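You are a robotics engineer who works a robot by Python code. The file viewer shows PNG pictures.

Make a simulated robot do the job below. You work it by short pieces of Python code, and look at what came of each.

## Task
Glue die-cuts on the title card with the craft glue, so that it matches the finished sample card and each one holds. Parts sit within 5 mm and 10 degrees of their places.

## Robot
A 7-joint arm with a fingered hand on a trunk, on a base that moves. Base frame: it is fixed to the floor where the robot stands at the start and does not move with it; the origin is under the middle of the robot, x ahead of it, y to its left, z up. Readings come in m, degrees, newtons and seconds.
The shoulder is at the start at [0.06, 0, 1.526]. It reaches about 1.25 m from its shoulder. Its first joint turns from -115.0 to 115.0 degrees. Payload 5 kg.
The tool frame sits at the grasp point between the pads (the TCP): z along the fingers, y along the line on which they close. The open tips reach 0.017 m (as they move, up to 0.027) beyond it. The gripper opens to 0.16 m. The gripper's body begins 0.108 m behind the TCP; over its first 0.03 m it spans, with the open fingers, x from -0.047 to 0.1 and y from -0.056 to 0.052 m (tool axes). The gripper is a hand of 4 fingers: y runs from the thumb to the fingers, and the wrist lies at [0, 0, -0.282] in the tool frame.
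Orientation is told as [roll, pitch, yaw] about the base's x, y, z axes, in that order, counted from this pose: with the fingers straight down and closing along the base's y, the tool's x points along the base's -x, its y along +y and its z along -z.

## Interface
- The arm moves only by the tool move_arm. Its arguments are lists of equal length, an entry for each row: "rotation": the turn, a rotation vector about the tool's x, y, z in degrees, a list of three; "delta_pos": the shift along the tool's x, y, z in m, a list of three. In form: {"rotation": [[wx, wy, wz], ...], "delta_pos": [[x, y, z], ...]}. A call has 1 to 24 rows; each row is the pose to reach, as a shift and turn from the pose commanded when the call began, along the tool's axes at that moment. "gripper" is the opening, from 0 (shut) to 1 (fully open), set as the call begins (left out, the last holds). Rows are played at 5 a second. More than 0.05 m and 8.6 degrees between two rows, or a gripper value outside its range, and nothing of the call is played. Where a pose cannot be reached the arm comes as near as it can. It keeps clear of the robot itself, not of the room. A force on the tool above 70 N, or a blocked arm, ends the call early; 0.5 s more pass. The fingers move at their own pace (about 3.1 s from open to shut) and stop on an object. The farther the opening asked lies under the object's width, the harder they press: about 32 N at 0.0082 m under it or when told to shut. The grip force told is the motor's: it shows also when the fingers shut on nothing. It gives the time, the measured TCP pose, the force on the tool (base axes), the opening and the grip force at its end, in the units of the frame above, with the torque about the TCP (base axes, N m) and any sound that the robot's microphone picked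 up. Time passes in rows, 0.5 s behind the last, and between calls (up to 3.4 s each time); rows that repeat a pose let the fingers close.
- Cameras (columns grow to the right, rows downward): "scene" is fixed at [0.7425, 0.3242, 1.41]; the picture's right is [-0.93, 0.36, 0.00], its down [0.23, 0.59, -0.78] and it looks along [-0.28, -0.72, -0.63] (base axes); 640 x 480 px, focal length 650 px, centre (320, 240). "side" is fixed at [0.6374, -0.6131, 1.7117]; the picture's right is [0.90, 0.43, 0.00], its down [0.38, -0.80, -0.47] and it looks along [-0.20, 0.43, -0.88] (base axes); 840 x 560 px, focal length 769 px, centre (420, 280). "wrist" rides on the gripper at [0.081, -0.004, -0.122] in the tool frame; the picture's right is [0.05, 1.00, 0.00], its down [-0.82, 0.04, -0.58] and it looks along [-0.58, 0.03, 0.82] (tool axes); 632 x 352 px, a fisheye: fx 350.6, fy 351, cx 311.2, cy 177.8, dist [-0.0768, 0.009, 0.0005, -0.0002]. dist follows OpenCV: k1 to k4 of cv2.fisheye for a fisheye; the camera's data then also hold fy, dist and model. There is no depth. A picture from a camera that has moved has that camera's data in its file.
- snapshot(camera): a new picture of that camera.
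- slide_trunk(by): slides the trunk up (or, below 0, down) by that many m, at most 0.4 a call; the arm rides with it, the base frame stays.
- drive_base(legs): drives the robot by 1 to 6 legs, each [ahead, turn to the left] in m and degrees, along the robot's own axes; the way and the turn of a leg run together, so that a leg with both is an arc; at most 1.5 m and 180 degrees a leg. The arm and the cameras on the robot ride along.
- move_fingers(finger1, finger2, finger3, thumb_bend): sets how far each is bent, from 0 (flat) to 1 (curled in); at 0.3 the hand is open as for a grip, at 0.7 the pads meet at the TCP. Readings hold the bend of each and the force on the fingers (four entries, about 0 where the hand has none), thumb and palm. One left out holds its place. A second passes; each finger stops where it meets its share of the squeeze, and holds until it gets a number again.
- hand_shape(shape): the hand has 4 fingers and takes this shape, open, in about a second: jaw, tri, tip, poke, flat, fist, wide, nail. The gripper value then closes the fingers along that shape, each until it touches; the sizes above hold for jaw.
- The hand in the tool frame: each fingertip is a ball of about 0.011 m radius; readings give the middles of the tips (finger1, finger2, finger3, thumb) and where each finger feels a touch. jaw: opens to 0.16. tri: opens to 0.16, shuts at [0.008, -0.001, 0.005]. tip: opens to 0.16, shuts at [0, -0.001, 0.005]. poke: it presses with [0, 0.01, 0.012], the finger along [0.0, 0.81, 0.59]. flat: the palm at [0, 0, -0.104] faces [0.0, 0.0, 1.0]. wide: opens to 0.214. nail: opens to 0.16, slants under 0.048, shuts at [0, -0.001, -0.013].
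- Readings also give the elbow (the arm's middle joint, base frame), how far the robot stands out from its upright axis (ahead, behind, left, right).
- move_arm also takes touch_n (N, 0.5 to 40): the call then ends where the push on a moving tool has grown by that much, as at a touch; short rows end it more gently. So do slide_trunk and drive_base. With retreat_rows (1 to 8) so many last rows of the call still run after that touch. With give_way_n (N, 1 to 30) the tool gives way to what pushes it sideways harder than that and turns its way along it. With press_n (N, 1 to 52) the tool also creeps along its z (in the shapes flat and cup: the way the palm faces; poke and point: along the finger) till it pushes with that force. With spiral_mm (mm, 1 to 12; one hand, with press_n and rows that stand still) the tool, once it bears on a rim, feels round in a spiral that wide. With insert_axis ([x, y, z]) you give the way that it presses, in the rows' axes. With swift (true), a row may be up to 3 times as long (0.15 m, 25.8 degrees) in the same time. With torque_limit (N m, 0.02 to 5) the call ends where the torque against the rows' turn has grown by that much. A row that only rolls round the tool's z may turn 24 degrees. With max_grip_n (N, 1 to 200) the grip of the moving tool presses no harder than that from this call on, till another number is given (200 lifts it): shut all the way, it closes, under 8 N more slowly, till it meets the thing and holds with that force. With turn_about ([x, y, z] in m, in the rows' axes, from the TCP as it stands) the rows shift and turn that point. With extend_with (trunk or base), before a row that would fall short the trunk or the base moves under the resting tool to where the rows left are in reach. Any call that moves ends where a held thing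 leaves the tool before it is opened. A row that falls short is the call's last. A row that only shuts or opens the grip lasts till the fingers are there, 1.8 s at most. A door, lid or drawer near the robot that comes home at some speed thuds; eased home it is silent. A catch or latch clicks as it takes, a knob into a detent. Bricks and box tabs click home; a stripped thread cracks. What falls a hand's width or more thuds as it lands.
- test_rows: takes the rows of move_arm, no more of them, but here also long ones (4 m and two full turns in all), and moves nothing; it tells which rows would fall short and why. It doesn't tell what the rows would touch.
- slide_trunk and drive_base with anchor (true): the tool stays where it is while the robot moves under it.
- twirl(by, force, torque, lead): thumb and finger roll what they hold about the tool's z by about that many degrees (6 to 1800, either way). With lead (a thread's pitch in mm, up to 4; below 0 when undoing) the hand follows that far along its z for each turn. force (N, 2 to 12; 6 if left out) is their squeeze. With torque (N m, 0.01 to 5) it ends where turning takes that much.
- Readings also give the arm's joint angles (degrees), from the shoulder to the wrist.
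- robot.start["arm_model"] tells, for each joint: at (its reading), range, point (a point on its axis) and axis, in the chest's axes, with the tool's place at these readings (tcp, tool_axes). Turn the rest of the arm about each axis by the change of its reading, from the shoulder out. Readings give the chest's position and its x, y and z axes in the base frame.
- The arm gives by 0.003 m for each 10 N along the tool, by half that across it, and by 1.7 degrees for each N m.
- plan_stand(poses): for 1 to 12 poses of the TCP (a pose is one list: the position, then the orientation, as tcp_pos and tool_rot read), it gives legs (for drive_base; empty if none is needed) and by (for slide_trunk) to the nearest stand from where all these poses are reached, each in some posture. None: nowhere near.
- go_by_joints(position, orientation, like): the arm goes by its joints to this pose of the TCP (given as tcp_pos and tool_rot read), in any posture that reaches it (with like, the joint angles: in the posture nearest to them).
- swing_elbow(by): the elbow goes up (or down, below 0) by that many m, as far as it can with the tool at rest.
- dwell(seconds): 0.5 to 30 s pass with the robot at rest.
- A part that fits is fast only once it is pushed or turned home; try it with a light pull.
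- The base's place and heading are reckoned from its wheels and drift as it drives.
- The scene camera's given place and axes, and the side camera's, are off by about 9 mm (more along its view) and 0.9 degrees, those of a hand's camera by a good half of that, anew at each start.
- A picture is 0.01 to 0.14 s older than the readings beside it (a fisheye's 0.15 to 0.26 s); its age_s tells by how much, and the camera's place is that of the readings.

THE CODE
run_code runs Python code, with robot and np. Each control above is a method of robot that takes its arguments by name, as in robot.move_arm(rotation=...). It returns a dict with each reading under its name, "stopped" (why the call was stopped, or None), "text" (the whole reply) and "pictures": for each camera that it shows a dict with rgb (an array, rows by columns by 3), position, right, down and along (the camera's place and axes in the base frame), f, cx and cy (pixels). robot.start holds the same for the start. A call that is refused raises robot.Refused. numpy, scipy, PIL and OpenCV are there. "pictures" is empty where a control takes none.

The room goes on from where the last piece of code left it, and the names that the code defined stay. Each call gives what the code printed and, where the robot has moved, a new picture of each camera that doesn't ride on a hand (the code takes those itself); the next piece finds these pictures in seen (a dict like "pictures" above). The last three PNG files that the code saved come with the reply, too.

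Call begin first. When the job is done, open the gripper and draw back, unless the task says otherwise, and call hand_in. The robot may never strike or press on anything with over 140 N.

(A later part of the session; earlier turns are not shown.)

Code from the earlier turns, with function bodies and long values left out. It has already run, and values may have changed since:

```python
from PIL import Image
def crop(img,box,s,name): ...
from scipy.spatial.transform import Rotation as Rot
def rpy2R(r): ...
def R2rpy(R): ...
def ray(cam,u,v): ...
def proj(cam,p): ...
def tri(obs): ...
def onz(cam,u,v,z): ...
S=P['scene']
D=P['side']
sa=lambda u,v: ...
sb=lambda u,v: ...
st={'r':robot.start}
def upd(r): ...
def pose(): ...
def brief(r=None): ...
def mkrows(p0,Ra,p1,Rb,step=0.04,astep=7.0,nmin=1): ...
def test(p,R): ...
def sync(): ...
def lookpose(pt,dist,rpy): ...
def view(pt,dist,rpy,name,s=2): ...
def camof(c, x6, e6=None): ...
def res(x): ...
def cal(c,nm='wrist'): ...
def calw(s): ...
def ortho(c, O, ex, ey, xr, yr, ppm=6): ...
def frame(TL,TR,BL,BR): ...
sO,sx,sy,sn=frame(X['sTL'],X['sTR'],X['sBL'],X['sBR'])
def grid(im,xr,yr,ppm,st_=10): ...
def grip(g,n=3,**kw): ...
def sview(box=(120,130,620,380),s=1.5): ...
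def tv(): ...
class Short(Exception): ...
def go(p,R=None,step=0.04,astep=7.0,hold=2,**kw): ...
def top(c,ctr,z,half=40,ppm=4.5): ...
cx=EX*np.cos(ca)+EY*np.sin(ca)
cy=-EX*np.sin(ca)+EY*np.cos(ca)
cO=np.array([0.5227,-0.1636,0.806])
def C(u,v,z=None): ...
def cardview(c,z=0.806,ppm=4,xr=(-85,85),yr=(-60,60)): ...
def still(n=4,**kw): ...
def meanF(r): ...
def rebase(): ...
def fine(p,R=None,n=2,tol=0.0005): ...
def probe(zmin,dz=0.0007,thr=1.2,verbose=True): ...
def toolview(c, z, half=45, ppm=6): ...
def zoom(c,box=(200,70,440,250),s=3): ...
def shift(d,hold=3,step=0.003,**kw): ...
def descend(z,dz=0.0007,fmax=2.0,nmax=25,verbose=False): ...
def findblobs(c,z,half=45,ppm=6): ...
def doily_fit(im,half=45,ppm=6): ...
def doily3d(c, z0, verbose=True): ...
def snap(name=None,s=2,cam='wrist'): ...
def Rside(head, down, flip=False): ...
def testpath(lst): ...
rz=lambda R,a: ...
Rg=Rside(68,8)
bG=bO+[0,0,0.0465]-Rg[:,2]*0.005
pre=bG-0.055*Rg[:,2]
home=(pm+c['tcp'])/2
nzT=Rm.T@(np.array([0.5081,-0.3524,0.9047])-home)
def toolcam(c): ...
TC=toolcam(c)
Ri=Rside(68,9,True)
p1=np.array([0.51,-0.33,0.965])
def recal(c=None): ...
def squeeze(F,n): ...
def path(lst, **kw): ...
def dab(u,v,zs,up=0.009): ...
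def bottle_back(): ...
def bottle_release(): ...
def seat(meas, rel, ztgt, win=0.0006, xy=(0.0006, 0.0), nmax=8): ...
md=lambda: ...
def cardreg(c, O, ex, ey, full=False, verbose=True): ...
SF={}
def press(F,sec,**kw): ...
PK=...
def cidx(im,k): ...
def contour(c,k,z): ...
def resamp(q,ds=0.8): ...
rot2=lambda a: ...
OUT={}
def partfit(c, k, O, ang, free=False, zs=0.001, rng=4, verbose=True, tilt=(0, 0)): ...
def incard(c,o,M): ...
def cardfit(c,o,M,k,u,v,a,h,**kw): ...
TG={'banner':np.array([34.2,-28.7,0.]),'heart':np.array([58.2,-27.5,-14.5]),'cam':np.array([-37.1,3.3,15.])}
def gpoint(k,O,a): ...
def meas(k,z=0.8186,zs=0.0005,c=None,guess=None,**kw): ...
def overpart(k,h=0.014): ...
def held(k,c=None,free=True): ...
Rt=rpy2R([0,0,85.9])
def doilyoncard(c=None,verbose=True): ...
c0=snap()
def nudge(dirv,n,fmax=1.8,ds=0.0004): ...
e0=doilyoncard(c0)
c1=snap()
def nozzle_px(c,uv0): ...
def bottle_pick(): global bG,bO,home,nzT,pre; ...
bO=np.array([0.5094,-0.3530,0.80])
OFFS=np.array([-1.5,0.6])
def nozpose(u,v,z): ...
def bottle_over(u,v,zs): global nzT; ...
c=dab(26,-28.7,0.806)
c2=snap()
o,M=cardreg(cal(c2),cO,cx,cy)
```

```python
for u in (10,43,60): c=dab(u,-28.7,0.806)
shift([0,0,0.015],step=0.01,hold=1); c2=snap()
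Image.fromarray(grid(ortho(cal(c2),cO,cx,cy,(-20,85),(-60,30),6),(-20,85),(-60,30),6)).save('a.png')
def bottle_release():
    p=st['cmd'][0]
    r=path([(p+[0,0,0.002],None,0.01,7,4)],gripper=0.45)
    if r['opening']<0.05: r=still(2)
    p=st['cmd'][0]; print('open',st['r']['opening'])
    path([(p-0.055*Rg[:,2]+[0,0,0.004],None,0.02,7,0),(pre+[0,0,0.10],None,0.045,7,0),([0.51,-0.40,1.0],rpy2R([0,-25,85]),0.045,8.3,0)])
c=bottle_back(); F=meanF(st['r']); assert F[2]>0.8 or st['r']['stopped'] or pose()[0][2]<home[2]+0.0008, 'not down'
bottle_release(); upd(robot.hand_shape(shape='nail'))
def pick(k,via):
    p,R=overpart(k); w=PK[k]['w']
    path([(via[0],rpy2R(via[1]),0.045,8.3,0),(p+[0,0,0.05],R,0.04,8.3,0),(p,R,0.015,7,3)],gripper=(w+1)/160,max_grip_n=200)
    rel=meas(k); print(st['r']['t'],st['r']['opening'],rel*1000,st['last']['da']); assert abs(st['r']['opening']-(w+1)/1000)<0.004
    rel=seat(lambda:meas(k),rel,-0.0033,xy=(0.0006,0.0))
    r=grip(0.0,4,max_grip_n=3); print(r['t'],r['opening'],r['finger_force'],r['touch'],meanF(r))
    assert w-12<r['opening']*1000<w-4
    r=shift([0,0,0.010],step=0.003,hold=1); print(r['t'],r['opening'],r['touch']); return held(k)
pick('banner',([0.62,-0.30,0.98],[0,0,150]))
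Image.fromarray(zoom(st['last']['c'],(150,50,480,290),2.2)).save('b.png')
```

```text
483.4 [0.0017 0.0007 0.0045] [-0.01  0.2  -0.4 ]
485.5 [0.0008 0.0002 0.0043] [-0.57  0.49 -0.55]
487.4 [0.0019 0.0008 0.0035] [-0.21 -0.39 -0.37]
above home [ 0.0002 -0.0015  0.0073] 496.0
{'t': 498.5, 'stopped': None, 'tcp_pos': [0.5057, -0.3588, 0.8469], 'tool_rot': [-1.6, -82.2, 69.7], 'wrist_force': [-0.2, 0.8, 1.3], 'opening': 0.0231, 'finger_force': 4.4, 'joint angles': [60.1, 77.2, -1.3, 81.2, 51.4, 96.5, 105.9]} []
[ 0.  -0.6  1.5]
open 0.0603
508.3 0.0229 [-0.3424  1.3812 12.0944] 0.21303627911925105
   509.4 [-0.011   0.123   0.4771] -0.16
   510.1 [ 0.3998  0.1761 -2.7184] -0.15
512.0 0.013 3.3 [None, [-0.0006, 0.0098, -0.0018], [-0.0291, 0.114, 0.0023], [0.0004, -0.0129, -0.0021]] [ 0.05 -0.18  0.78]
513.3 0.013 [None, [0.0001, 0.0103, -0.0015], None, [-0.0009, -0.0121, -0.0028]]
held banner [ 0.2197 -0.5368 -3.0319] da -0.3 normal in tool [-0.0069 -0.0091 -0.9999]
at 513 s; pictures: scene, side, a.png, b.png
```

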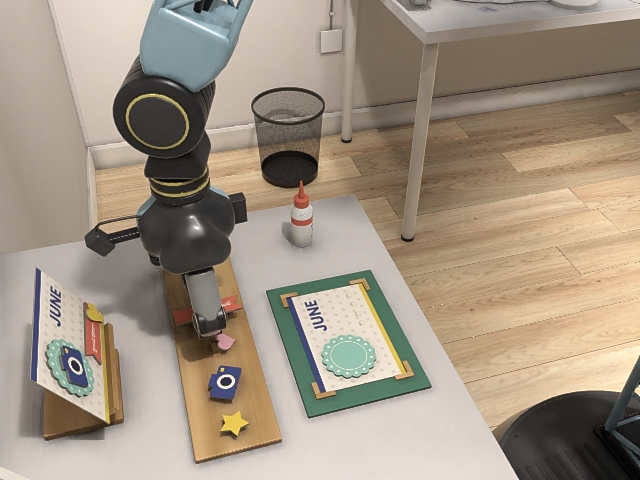

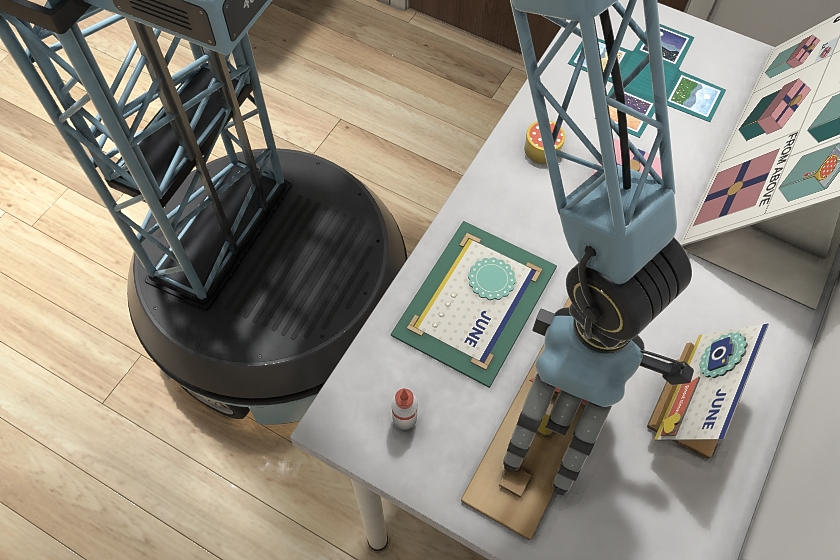

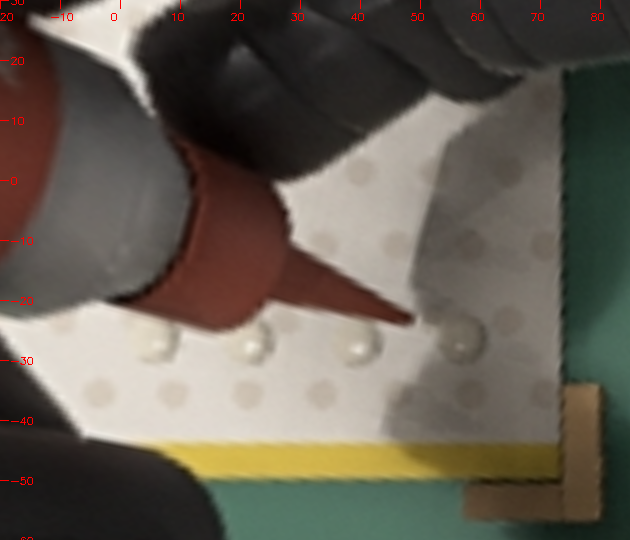

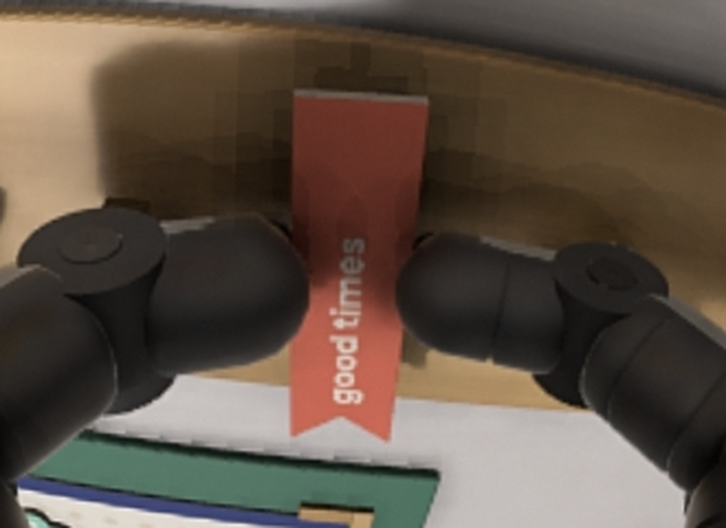

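```python
def tpose(k,z):
    u,v,a=TG[k]; w=rot2(a)@PK[k]['g']; return C(u+w[0],v+w[1],z),rpy2R([0,0,a-4.25+PK[k]['dy']])
def heldoncard(k,free=False):
    c=snap(); held(k,c,free=free); L=st['last']; o,M=cardreg(cal(c),cO,cx,cy)
    e=M.T@(L['O']-o)*1000; e2=np.array([cx,cy])@(L['O']-cO)*1000; ax=M.T@L['M'][:,0]; a=np.degrees(np.arctan2(ax[1],ax[0]))
    print('on card',e.round(1),e2.round(1),'ang %.1f'%a,'target',TG[k],'t',st['r']['t']); return c,e,e2,a
def carry(k,zs,via=None,zh=0.94):
    p=st['cmd'][0]; q,R=tpose(k,zs)
    path([(np.r_[p[:2],0.87],None,0.02,7,0),(np.r_[(p[:2]*0.6+q[:2]*0.4)+[0,0.02],zh],None,0.035,7,0),(np.r_[q[:2],zh],R,0.03,8,0)] if zh>0.9 else [(np.r_[p[:2],zh],None,0.02,7,0),(np.r_[q[:2],zh],R,0.03,7,0)])
    path([(q+[0,0,0.05],R,0.03,7,0),(q+[0,0,0.011],R,0.012,7,3)])
    c,e,e2,a=heldoncard(k); er=(0.65*e[:2]+0.35*e2)-TG[k][:2]; da=a-TG[k][2]
    Rn=Rot.from_euler('z',-da if abs(da)>0.6 else 0,degrees=True).as_matrix()@R
    go(st['cmd'][0]-(cx*er[0]+cy*er[1])*0.8e-3+[0,0,-0.006],Rn,step=0.003,hold=3)
    return heldoncard(k)
c,e,e2,a=carry('banner',0.806)
Image.fromarray(cardview(cal(c),0.806,6)).save('a.png')
```

```text
held banner [ 0.0355 -0.8577 -2.9859] da 0.1 normal in tool [ 0.0002 -0.0018 -1.    ]
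card shift mm [-0.3811  0.1234  0.6689] rot [-0.0412  0.1165 -0.1934] n 4 rms 0.34
on card [ 34.3 -27.   13.5] [ 33.9 -26.9] ang 0.2 target [ 34.2 -28.7   0. ] t 519.8
held banner [ 0.403  -0.6948 -2.9429] da -0.1 normal in tool [ 0.0115  0.0022 -0.9999]
card shift mm [-1.1124  0.3339  0.7374] rot [-0.0499  0.086  -0.2762] n 5 rms 0.2
on card [ 34.4 -28.    7.6] [ 33.2 -27.9] ang 0.0 target [ 34.2 -28.7   0. ] t 521.1
at 521 s; pictures: scene, side, a.png
```

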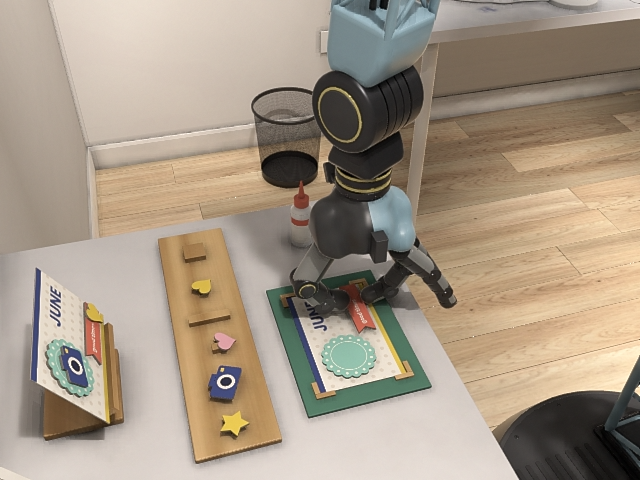

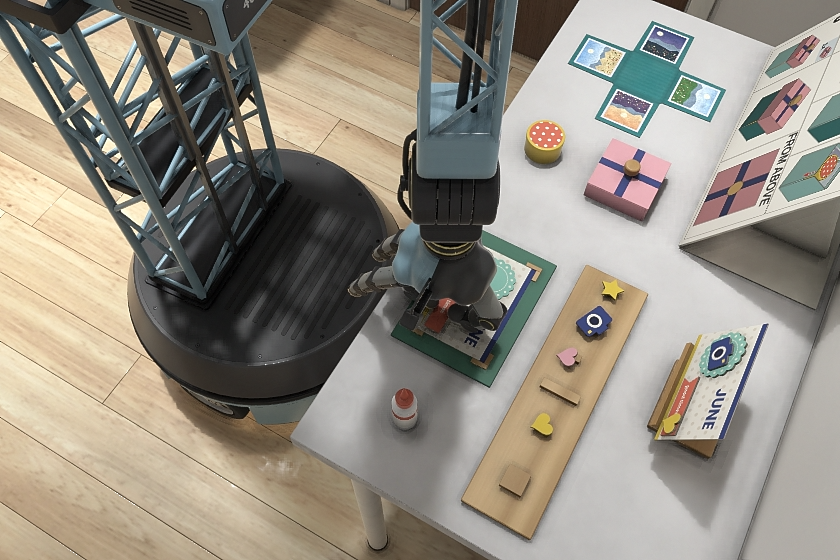

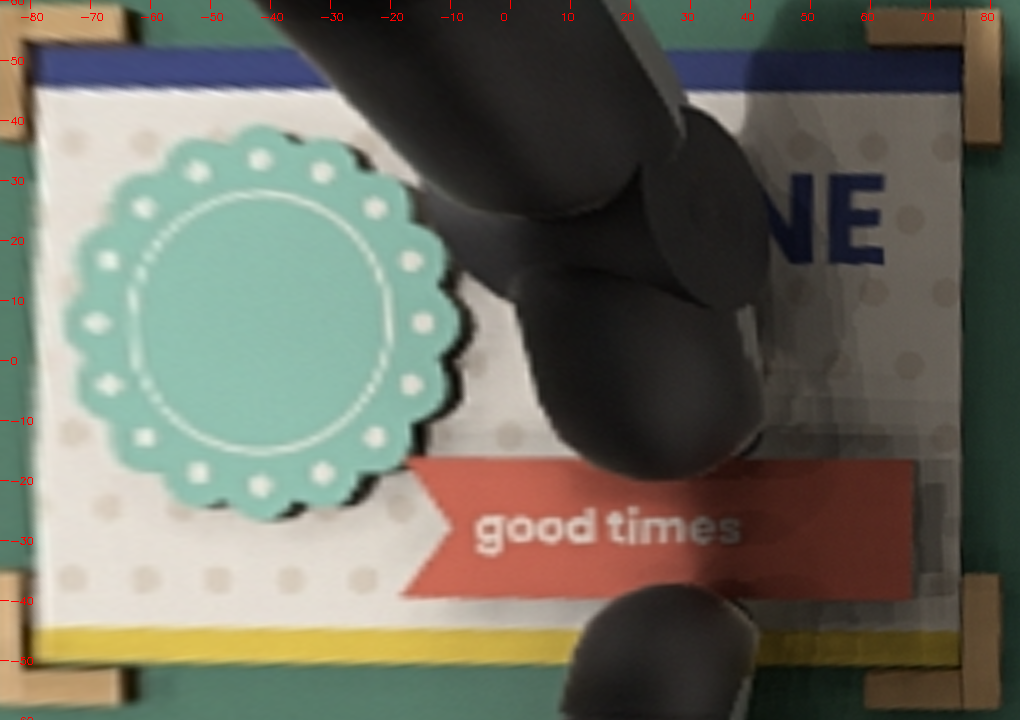

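```python
def setdown(k,zs):
    descend(zs-0.0025,dz=0.0012,fmax=0.9,verbose=True); print(st['r']['finger forces'],st['r']['touch'])
    c,e,e2,a=heldoncard(k)
    assert np.abs(e[:2]-TG[k][:2]).max()<2.8 and abs(a-TG[k][2])<4
    r=grip((PK[k]['w']-1)/160,3); print(r['t'],r['opening'],meanF(r))
    shift([0,0,0.016],step=0.004,hold=2)
    c=snap(); o,M=cardreg(cal(c),cO,cx,cy); f_=cardfit(cal(c),o,M,k,*TG[k],(zs-0.806)*1000+2.1,zs=0.0002); print('lies at',f_.round(1)); return c,f_
def pressat(u,v,ztop,F,sec,g=None):
    kw={} if g is None else dict(gripper=g,max_grip_n=200)
    p=st['cmd'][0]
    r=path([(np.r_[p[:2],max(p[2],ztop+0.007)],None,0.004,7,0),(C(u,v,ztop+0.007),None,0.012,7,3)],**kw)
    if g is not None and abs(r['opening']-g*0.16)>0.004: still(3)
    shift([0,0,ztop+0.0015-pose()[0][2]],step=0.003,hold=1)
    return press(F,sec)
shift(-cy*0.0005,hold=0)
c,f_=setdown('banner',0.806); Image.fromarray(cardview(cal(c),0.808,6)).save('a.png')
assert np.abs(f_[:2]-TG['banner'][:2]).max()<3
pressat(35,f_[1],0.808,8,9.6,g=0.025); print(st['r']['touch'])
```

```text
[0.4901, -0.1988, 0.8091] [ 0.24  0.26 -0.17]
[0.4893, -0.2, 0.8069] [-0.02  0.41  2.13]
touch [0.4893, -0.2, 0.8069] [-0.02  0.41  2.13]
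[0.1, 3.5, 0.0, 0.1, 3.7, 0.0] [None, [0.0005, 0.0099, -0.0018], None, [0.0003, -0.0124, -0.0021]]
held banner [ 0.3073 -0.5018 -2.9196] da -0.3 normal in tool [ 0.0157 -0.0001 -0.9999]
card shift mm [-1.4047 -0.4482  0.1099] rot [-0.011   0.0853 -0.1755] n 5 rms 0.25
on card [ 35.  -29.4   4.4] [ 33.5 -30. ] ang -0.2 target [ 34.2 -28.7   0. ] t 524.1
525.8 0.0208 [ 0.05 -0.01  0.58]
card shift mm [ 0.0842 -1.1489 -0.4579] rot [ 0.0354 -0.0399 -0.314 ] n 6 rms 0.84
lies at [ 33.8 -29.4   2.2  -0.2]
press 535.0 [0.4923, -0.1958, 0.8093] [0.07 0.12 7.63] [0.0, 6.4, 0.0, 0.0, 0.5, 0.0] None
press 540.2 [0.4918, -0.1955, 0.8094] [-0.17 -0.31  7.99] [0.1, 8.8, 0.0, 0.0, 1.3, 0.0] None
[None, [-0.0004, 0.0118, -0.002], None, [0.0034, -0.006, -0.0002]]
at 540 s; pictures: scene, side, a.png
```

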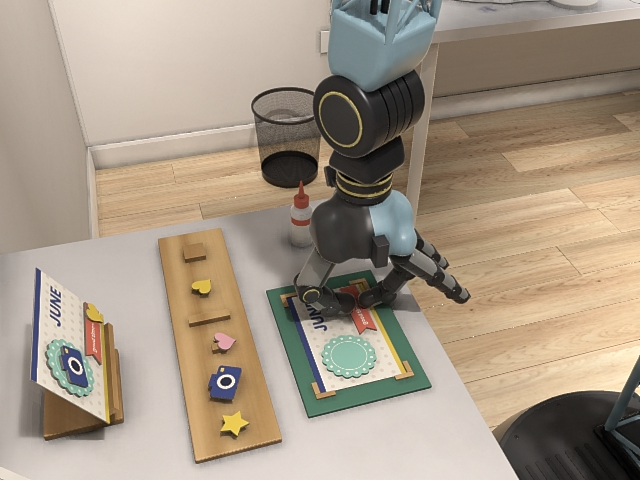

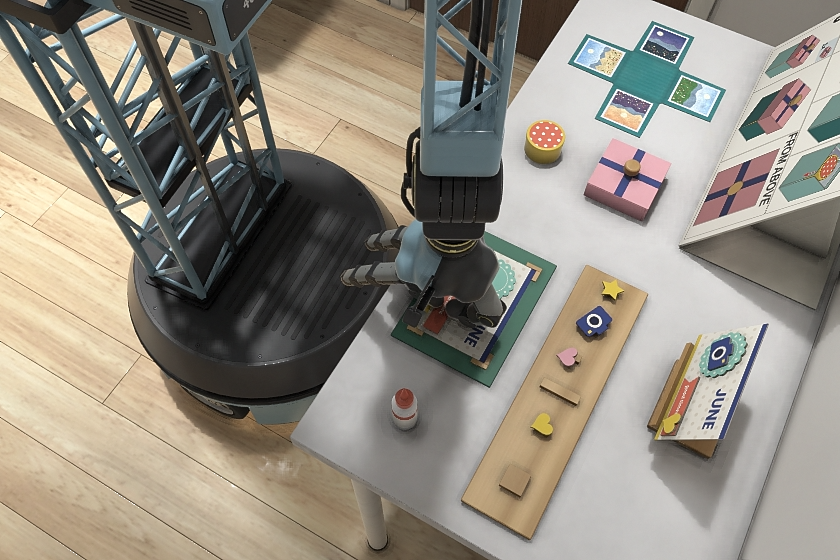

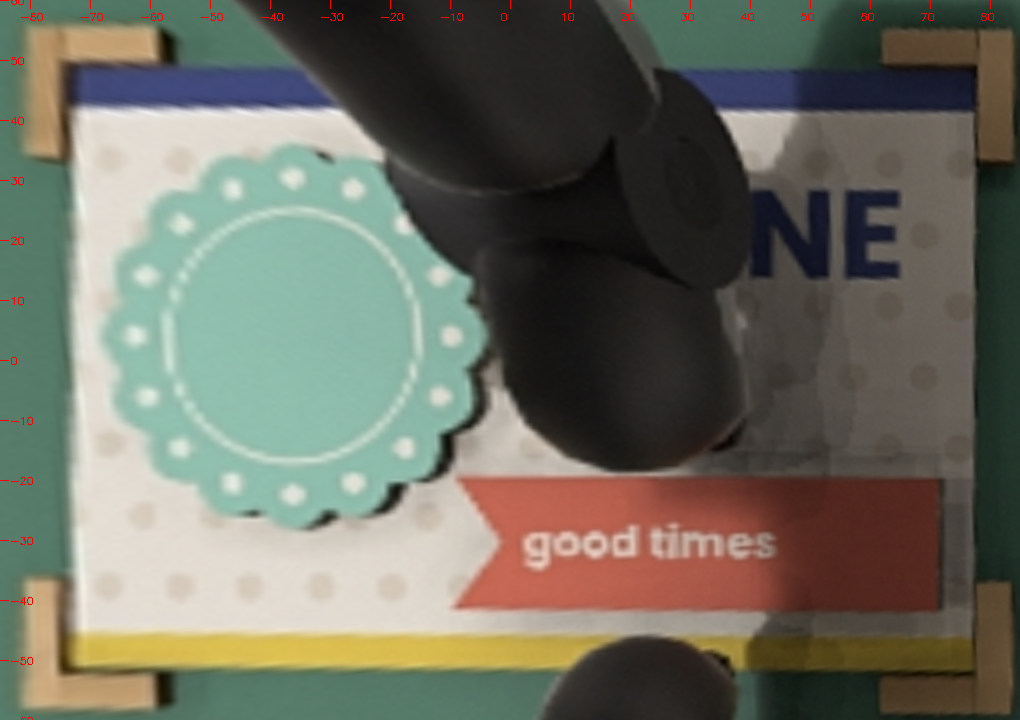

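```python
shift([0,0,0.008],step=0.004,hold=1); recal()
for u,sec in ((35,8),(15,4),(57,4)):
    r=pressat(u,-29.4+10.5,0.8105,8,sec); print(r['touch'])
    shift([0,0,0.008],step=0.004,hold=0)
shift([0,0,0.03],step=0.015,hold=2); sync(); recal()
go(C(10,0,0.94),[0,0,100],gripper=0.5); go(C(0,0,0.94),[0,0,176])
p,R=lookpose(C(5,-5),0.235,[0,12,176]); go(p,R); still(2); c=snap('w27')
o,M=cardreg(cal(c),cO,cx,cy); print(doilyoncard(c)); print(cardfit(cal(c),o,M,'banner',*TG['banner'],4.6,zs=0.00005))
Image.fromarray(cardview(cal(c),0.8106,6)).save('a.png')
s=snap(cam='scene'); crop(s['rgb'],(280,270,420,400),7,'b.png')
```

```text
press 548.6 [0.4998, -0.1968, 0.8091] [-0.4   0.4   7.38] [0.0, 7.2, 0.0, 0.0, 0.0, 0.0] None
press 552.0 [0.4995, -0.1972, 0.8091] [0.31 0.19 8.15] [0.0, 8.5, 0.0, 0.0, 0.0, 0.1] None
[None, [0.0006, 0.0125, -0.0016], None, None]
press 559.5 [0.5022, -0.176, 0.8085] [0.3  0.06 7.19] [0.1, 7.7, 0.0, 0.0, 0.0, 0.0] None
[None, [-0.0004, 0.0125, -0.0025], None, None]
press 567.5 [0.4988, -0.2185, 0.8091] [-0.6   0.57  7.08] [0.0, 8.6, 0.0, 0.1, 0.0, 0.0] None
[None, [-0.0004, 0.0127, -0.0015], None, None]
card shift mm [ 1.4387 -1.3229  0.9791] rot [ 0.0936  0.1383 -0.2551] n 15 rms 0.84
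card shift mm [ 1.4387 -1.3229  0.9791] rot [ 0.0936  0.1383 -0.2551] n 15 rms 0.84
[-35.7973   4.1823   1.6792]
[ 33.8599 -28.5517   4.6053  -0.4967]
at 576 s; pictures: scene, side, w27.png, a.png, b.png
```

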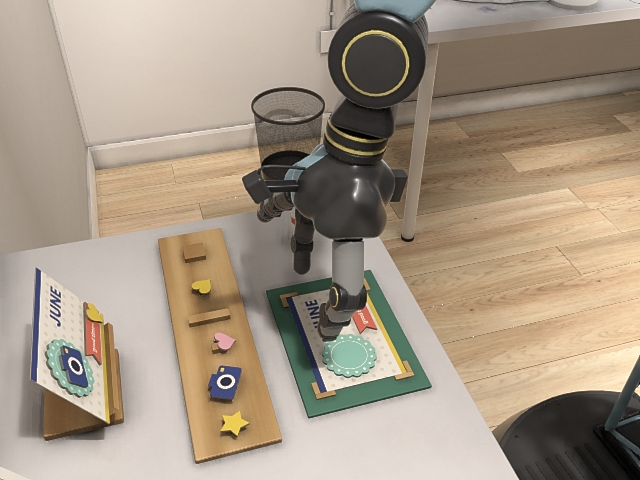

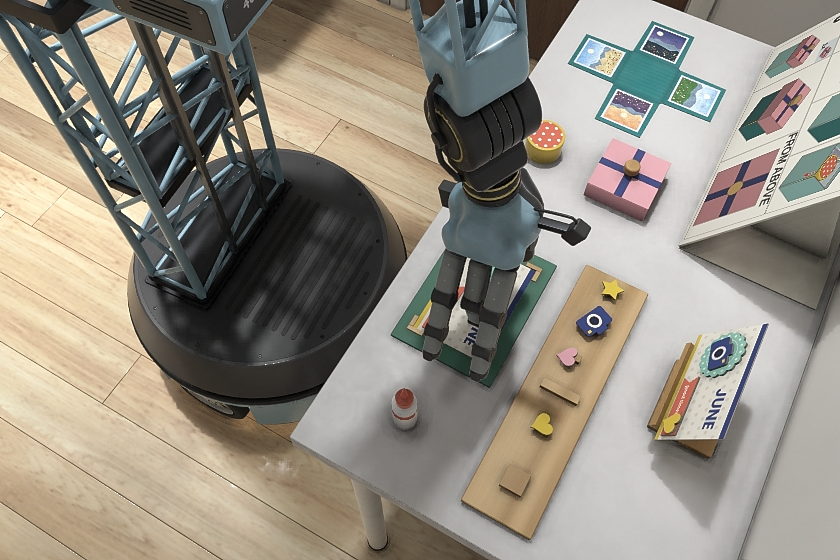

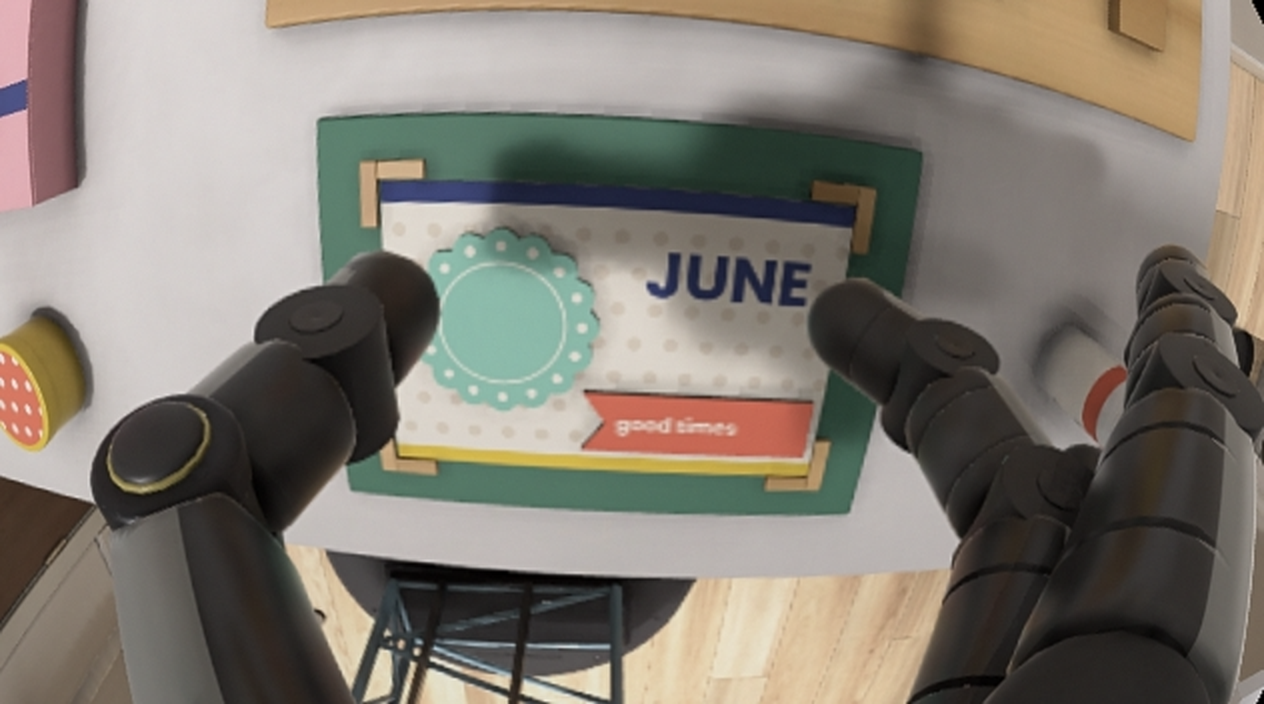

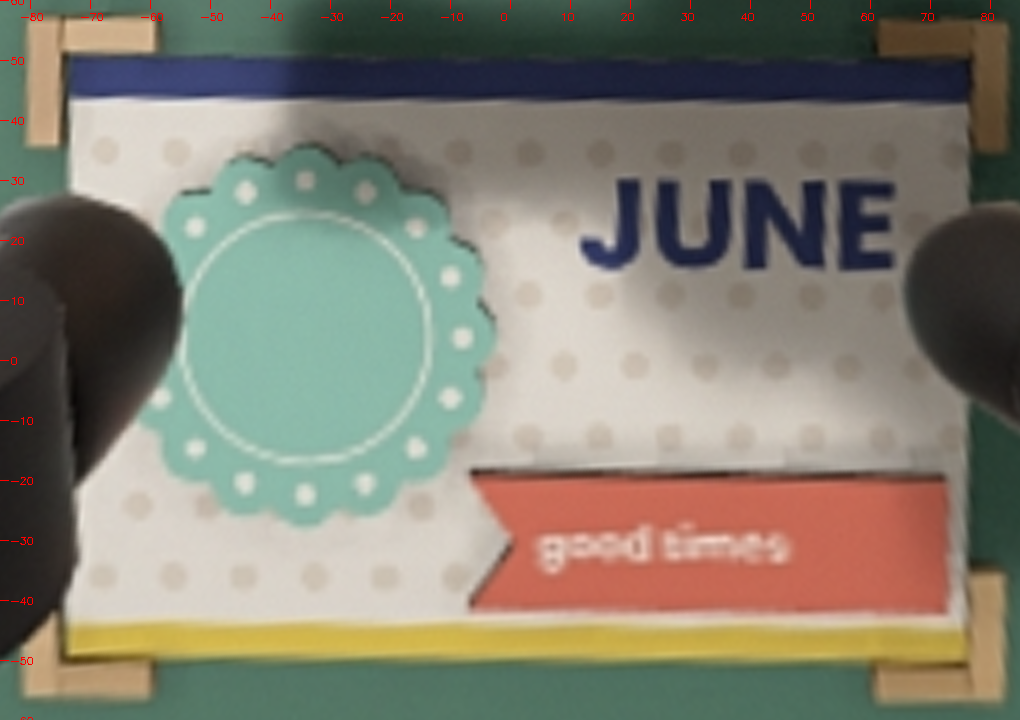

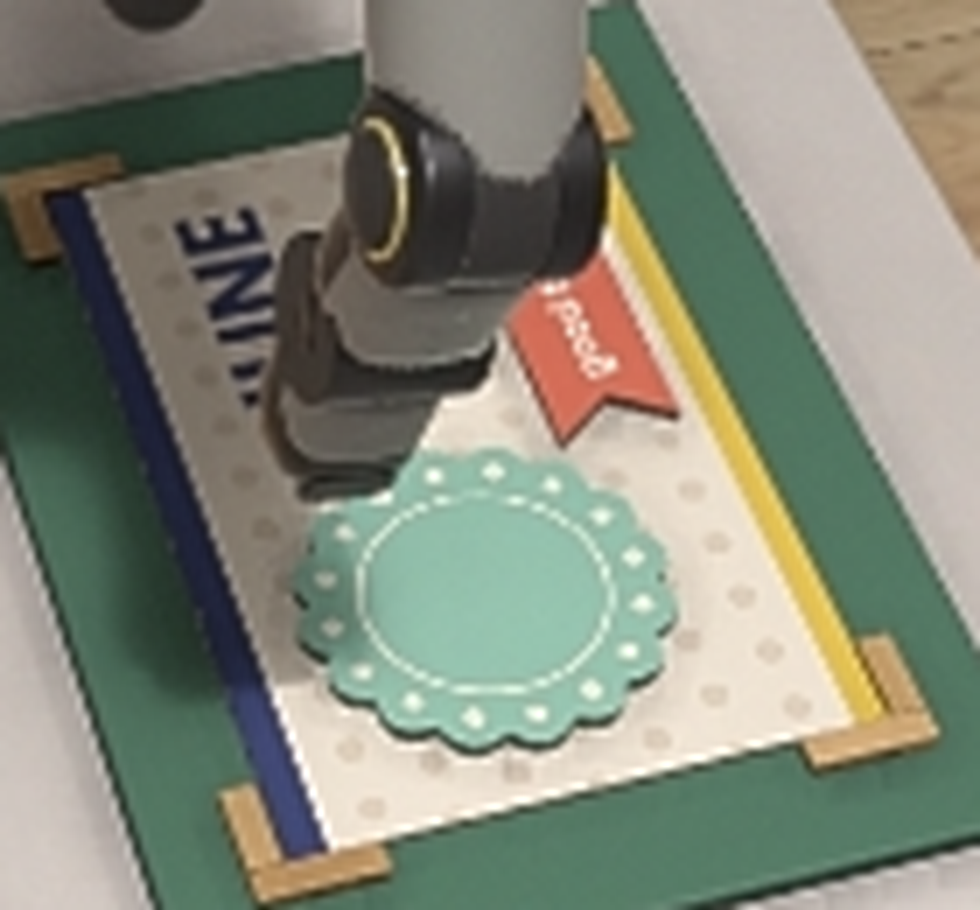

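```python
for s in ['w0','w11','w7','w12','w13','w14']:
    try: SF[s]=cardreg(calw(s),sO-sn*0.0026,sx,sy,False)
    except Exception as ex: print(s,ex)
for k,g in {'banner':(34.2,-28.7,0),'heart':(58,-28,-15),'cam':(-37.2,3.3,14)}.items():
    A=np.zeros((3,3));b=np.zeros(3);an=[]
    for s in ['w1','w3','w2','w12','w13','w14']:
        o,M=SF[s]; f_=cardfit(calw(s),o,M,k,*g,6,zs=0.00003); cp=M.T@(calw(s)['position']-o)*1000; d=f_[:3]-cp; d/=np.linalg.norm(d)
        Mx=np.eye(3)-np.outer(d,d); A+=Mx; b+=Mx@f_[:3]; an.append(f_[3]); print('  ',s,f_.round(1),d.round(2))
    print(k,np.linalg.solve(A,b),np.mean(an))
crop(S['rgb'],(25,290,125,410),9,'a.png'); crop(D['rgb'],(645,320,765,450),8,'b.png')
```

```text
card shift mm [-0.3431  0.1409 -0.1695] rot [ 0.0158 -0.048  -0.0717] n 18 rms 0.46
card shift mm [-0.8133  0.8066 -0.1255] rot [ 0.053  -0.1617  0.0249] n 21 rms 0.78
card shift mm [-1.7206 -0.3059 -0.4289] rot [-0.0018 -0.0834 -0.2698] n 9 rms 0.3
card shift mm [ 0.4842 -0.4131 -0.1665] rot [-0.0094 -0.071  -0.1573] n 11 rms 0.41
card shift mm [-0.3323 -0.8468 -0.3259] rot [ 0.0304 -0.0887 -0.1782] n 16 rms 0.42
card shift mm [-0.9349 -1.704  -0.2029] rot [ 0.0237 -0.0679 -0.1563] n 15 rms 0.44
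   w1 [ 34.1 -28.2   6.   -0.2] [ 0.07 -0.22 -0.97]
   w3 [ 33.9 -29.    6.   -0.3] [ 0.13 -0.01 -0.99]
   w2 [ 34.7 -26.3   6.    0.4] [-0.14 -0.56 -0.81]
   w12 [ 34.8 -27.8   6.    0.1] [-0.12 -0.24 -0.96]
   w13 [ 34.6 -27.9   6.    0.2] [-0.08 -0.24 -0.97]
   w14 [ 34.5 -27.8   6.    0.3] [-0.05 -0.24 -0.97]
banner [ 34.2762 -28.8643   2.3227] 0.10047091565307383
   w1 [ 57.9 -27.3   6.  -14.4] [ 0.17 -0.21 -0.96]
   w3 [ 57.8 -27.4   6.  -15. ] [ 0.22 -0.01 -0.98]
   w2 [ 58.  -27.4   6.  -15.3] [-0.05 -0.57 -0.82]
   w12 [ 58.  -27.4   6.  -16. ] [-0.06 -0.24 -0.97]
   w13 [ 57.9 -27.5   6.  -15.7] [-0.02 -0.24 -0.97]
   w14 [ 57.9 -27.3   6.  -14.8] [ 0.01 -0.24 -0.97]
heart [ 57.9108 -27.4353   5.8824] -15.179371963166792
   w1 [-36.7   3.3   6.   15.2] [-0.22 -0.09 -0.97]
   w3 [-36.7   3.2   6.   15. ] [-0.15  0.11 -0.98]
   w2 [-36.5   3.4   6.   14.8] [-0.41 -0.44 -0.8 ]
   w12 [-36.4   3.4   6.   15.3] [-0.28 -0.16 -0.94]
   w13 [-36.7   3.3   6.   15.3] [-0.25 -0.16 -0.96]
   w14 [-36.7   3.4   6.   15.2] [-0.22 -0.16 -0.96]
cam [-36.7389   3.259    5.5543] 15.13587602835465
at 576 s; pictures: a.png, b.png
```

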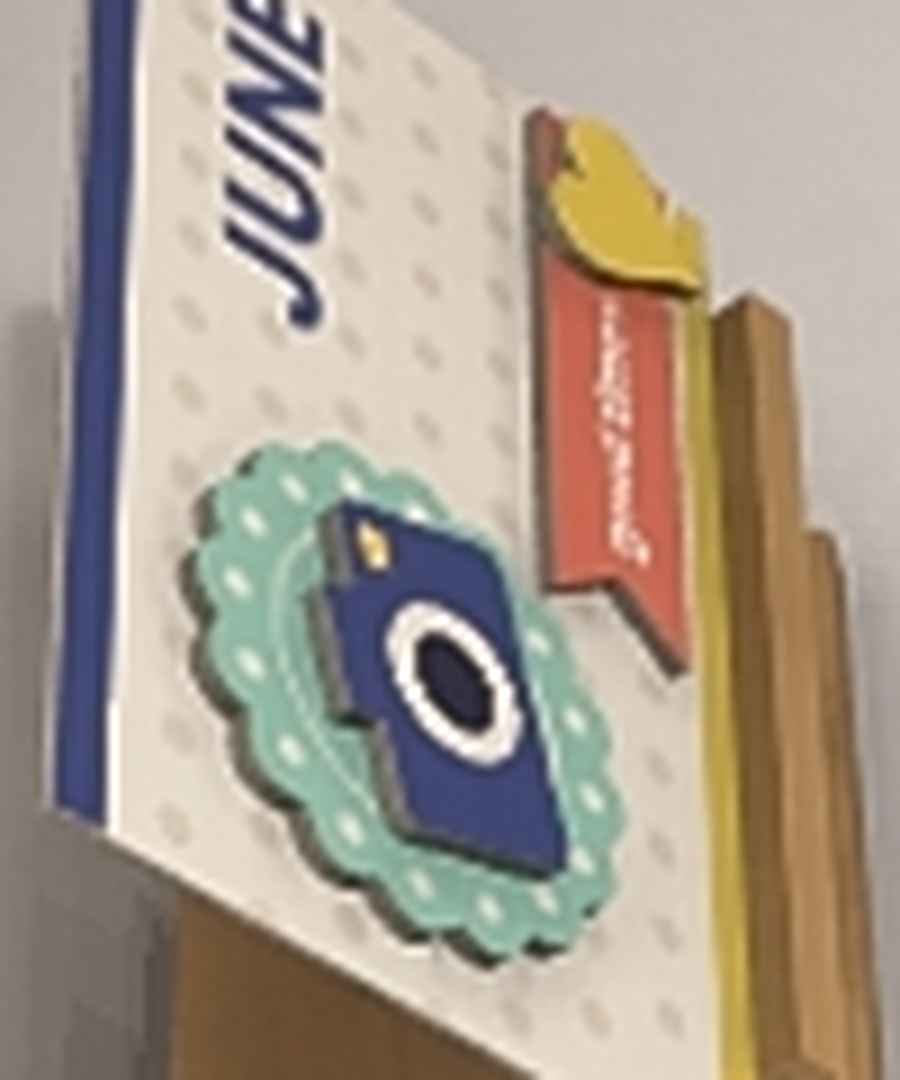

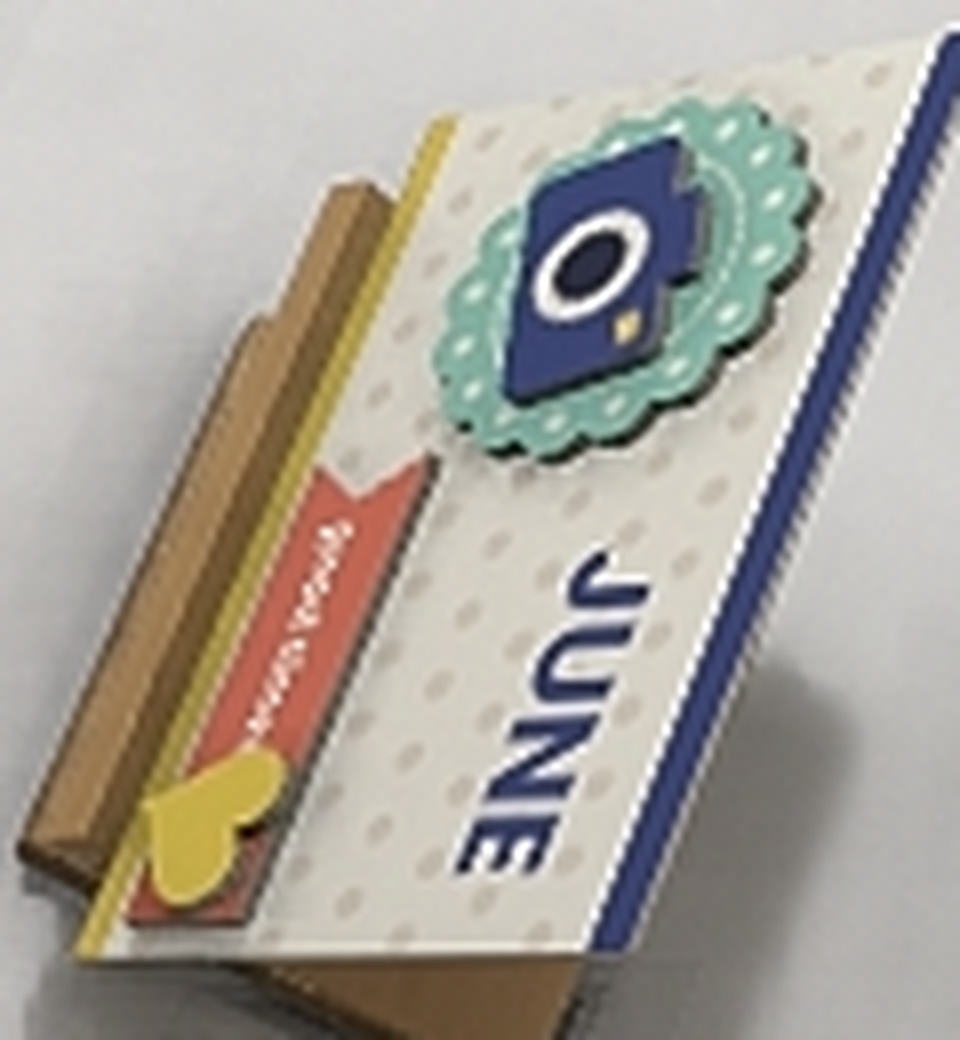

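```python
TG['heart']=np.array([57.9,-27.4,-15.2]); TG['cam']=np.array([-36.8,3.3,15.1])
go(C(0,0,0.94),[0,0,176],gripper=0.025); go(C(20,0,0.94),Rt)
go(C(35,10,0.83),Rt); still(2); recal()
def feel(u,v):
    # finger nail (10 mm toward the card's bottom) over (u,v)
    path([(np.r_[st['cmd'][0][:2],0.818],None,0.005,7,0),(C(u,v+10.5,0.818),None,0.015,7,1),(C(u,v+10.5,0.8125),None,0.003,7,1)])
    zs=[]
    for i in range(16):
        r=shift([0,0,-0.0008],hold=3); F=meanF(r)
        if F[2]>0.8: zs.append(r['tcp_pos'][2]); zs.append(snap()['tcp'][2])
        if F[2]>3.0: break
    print((u,v),'z %.4f'%np.mean(zs),np.array(zs),r['finger forces'],r['touch'])
for u,v in [(35,-5),(35,-28.5),(62,-5),(62,-28.5),(10,-5),(12,-28.5),(-36,-4),(-55,-42)]: feel(u,v)
shift([0,0,0.03],step=0.01)
```

```text
(35, -5) z 0.8054 [0.8041 0.8061 0.8056 0.8059] [0.0, 2.9, 0.0, 0.0, 0.1, 0.1] [None, [0.0003, 0.0251, -0.0046], None, None]
(35, -28.5) z 0.8081 [0.8078 0.8082 0.8081 0.8085] [0.0, 4.6, 0.0, 0.1, 0.1, 0.0] [None, [0.0003, 0.0123, -0.0015], None, None]
(62, -5) z 0.8054 [0.805  0.8064 0.8047 0.8062 0.8048 0.8054] [0.0, 4.2, 0.1, 0.1, 0.0, 0.1] [None, [0.0, 0.0247, -0.005], None, None]
(62, -28.5) z 0.8086 [0.8094 0.8078 0.8095 0.8079] [0.0, 4.2, 0.1, 0.1, 0.0, 0.0] [None, [0.0, 0.0122, -0.0012], None, None]
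(10, -5) z 0.8045 [0.8046 0.8042 0.8047 0.8043 0.8045 0.8047] [0.0, 5.9, 0.0, 0.0, 0.2, 0.1] [None, [-0.0003, 0.0238, -0.0044], None, None]
(12, -28.5) z 0.8076 [0.8079 0.8072 0.8081 0.8074 0.8078 0.8071] [0.0, 5.4, 0.1, 0.0, 0.0, 0.1] [None, [0.0003, 0.0122, -0.0014], None, None]
(-36, -4) z 0.8085 [0.8088 0.8085 0.8085 0.8082] [0.0, 0.8, 0.0, 0.0, 2.7, 0.0] [None, [0.0001, 0.0121, -0.002], None, [0.0005, -0.0133, -0.0017]]
(-55, -42) z 0.8070 [0.8065 0.8072 0.8068 0.8075] [0.0, 0.0, 0.1, 0.0, 6.9, 0.1] [None, None, None, [-0.0001, -0.0142, -0.0021]]
at 664 s; pictures: scene, side
```

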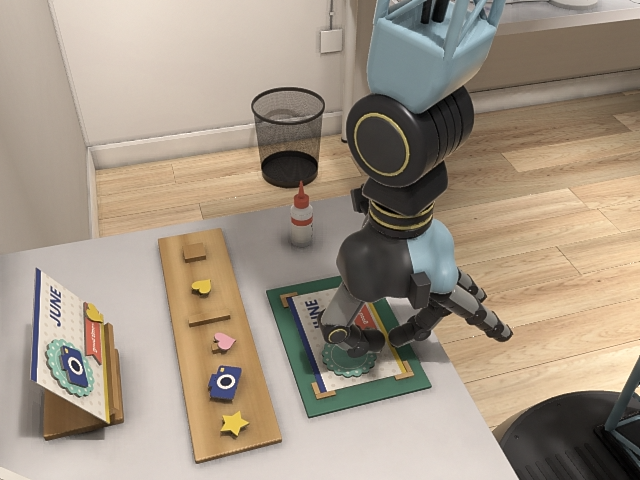

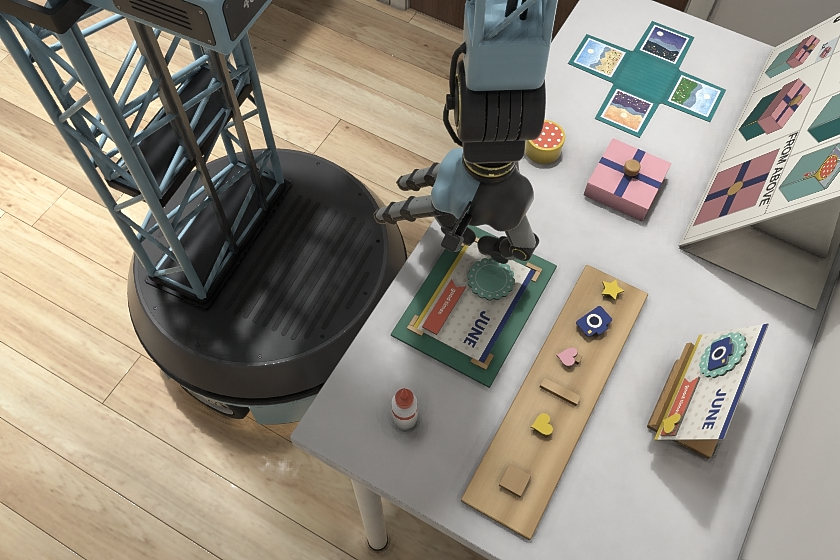

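```python
def holdtest(k,u,v,ztop,yaw,w,dirv=None,fmax=1.8):
    R=rpy2R([0,0,yaw]); p=st['cmd'][0]
    path([(np.r_[p[:2],0.84],None,0.02,7,0),(C(u,v,0.84),R,0.03,7,0),(C(u,v,ztop+0.008),R,0.012,7,3)],gripper=(w+1)/160,max_grip_n=200)
    recal(); go(C(u,v,ztop+0.002),R,step=0.003,hold=3)
    descend(ztop-0.003,fmax=0.8)
    r=grip(0.0,5,max_grip_n=2.5); print('pinch',r['tcp_pos'],r['opening'],r['finger forces'],r['touch'],meanF(r))
    if not (w-12<r['opening']*1000<w-3): print('no pinch'); 
    else:
        for sg in (1,-1):
            d=R[:,1]*sg; p0=st['cmd'][0].copy()
            for i in range(7):
                r=shift(d*0.0005,hold=4); F=meanF(r); print(sg,i,'side %.2f up %.2f'%(-F@d,F[2]),r['finger forces'],r['fingertips'][1][1],r['fingertips'][3][1])
                if -F@d>fmax: break
            c=snap(); go(p0,step=0.001,hold=3)
    grip((w-1)/160,3); shift([0,0,0.02],step=0.005)
    return c
c=snap(); 
go(C(40,-29,0.84),Rt,gripper=23/160); c=snap(); o,M=cardreg(cal(c),cO,cx,cy); print(cardfit(cal(c),o,M,'banner',*TG['banner'],2.8,zs=0.00005))
c1=holdtest('banner',35,-29.2,0.8094,85.75,22)
o,M=cardreg(cal(c1),cO,cx,cy); print('under load',cardfit(cal(c1),o,M,'banner',*TG['banner'],2.8,zs=0.00005))
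c=snap(); o,M=cardreg(cal(c),cO,cx,cy); print(cardfit(cal(c),o,M,'banner',*TG['banner'],2.8,zs=0.00005))
```

```text
card shift mm [ 1.6214 -0.7722 -0.3948] rot [ 0.0004 -0.0286 -0.3822] n 7 rms 0.53
[ 34.2013 -29.3429   2.8017  -0.2766]
pinch [0.4902, -0.1962, 0.8056] 0.0143 [0.0, 2.7, 0.1, 0.1, 2.0, 0.0] [None, [-0.0002, 0.0105, -0.0031], None, [0.0015, -0.012, -0.0023]] [0.21 0.09 0.71]
1 0 side -0.36 up 1.06 [0.1, 2.6, 0.0, 0.0, 2.1, 0.0] 0.0172 -0.0204
1 1 side 0.57 up 0.88 [0.1, 2.5, 0.1, 0.1, 2.1, 0.0] 0.0172 -0.0204
1 2 side -0.13 up 0.75 [0.0, 2.5, 0.0, 0.0, 2.1, 0.1] 0.0172 -0.0204
1 3 side 1.91 up 0.61 [0.0, 1.7, 0.0, 0.0, 3.8, 0.0] 0.0172 -0.021
-1 0 side 0.68 up 0.43 [0.0, 3.0, 0.0, 0.0, 1.8, 0.0] 0.0172 -0.0192
-1 1 side 2.24 up 1.08 [0.0, 3.5, 0.0, 0.1, 1.2, 0.0] 0.018 -0.0192
card shift mm [-0.0054 -1.1244  0.0371] rot [-0.0049  0.0225 -0.265 ] n 5 rms 0.3
under load [ 34.0445 -29.4028   2.8034  -0.2367]
card shift mm [-1.3013 -1.761  -0.4424] rot [ 0.0552 -0.0489 -0.2401] n 7 rms 2.1
[ 34.1422 -29.4218   2.8013  -0.3621]
at 685 s; pictures: scene, side
```

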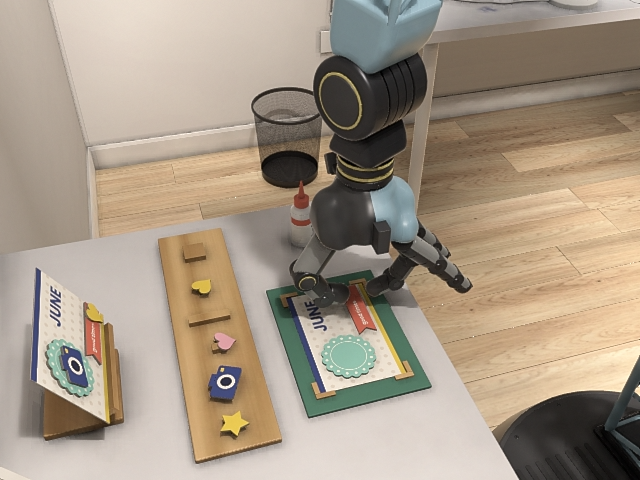

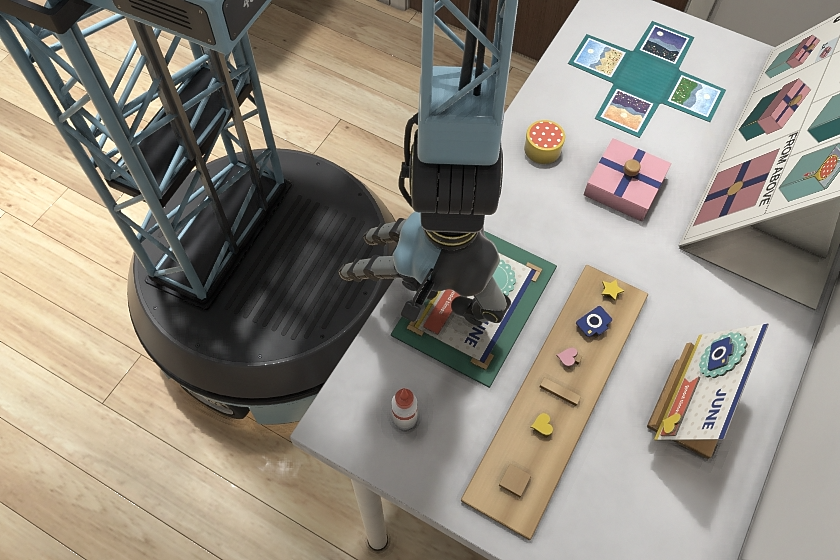

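```python
for a in range(20,70,5):
    h=OUT['heart']@rot2(a).T; L=h[h[:,0].argmin()]; y0=L[1]; m=(np.abs(h[:,1]-y0)<6)&(h[:,0]>0); Rr=h[m][h[m,0].argmax()]
    print(a,'left',L.round(1),'right',Rr.round(1),'width %.1f'%(Rr[0]-L[0]))
print(tri([(cal(seen['scene'],'scene'),300.8,180),(cal(seen['side'],'side'),404.5,389.5)]))
crop(seen['scene']['rgb'],(280,170,320,250),10,'a.png'); crop(seen['side']['rgb'],(380,375,430,440),12,'b.png')
```

```text
20 left [-13.5  -0.3] right [11.9  4.1] width 25.4
25 left [-13.5  -0.6] right [11.6  4.3] width 25.1
30 left [-13.4  -1.8] right [11.1  3.7] width 24.5
35 left [-13.2  -0.6] right [10.8  3.1] width 24.1
40 left [-13.1  -1.7] right [10.5  3.2] width 23.7
45 left [-13.   -2.1] right [10.2  3.3] width 23.2
50 left [-12.8  -0.8] right [10.5 -6.2] width 23.3
55 left [-12.7  -1.9] right [11.7 -7.5] width 24.4
60 left [-12.5  -2.2] right [12.5 -7.2] width 25.0
65 left [-12.2  -3.3] right [13.1 -6.1] width 25.3
(array([ 0.5087, -0.3487,  0.9046]), [0.0002, 0.0002])
at 685 s; pictures: a.png, b.png
```

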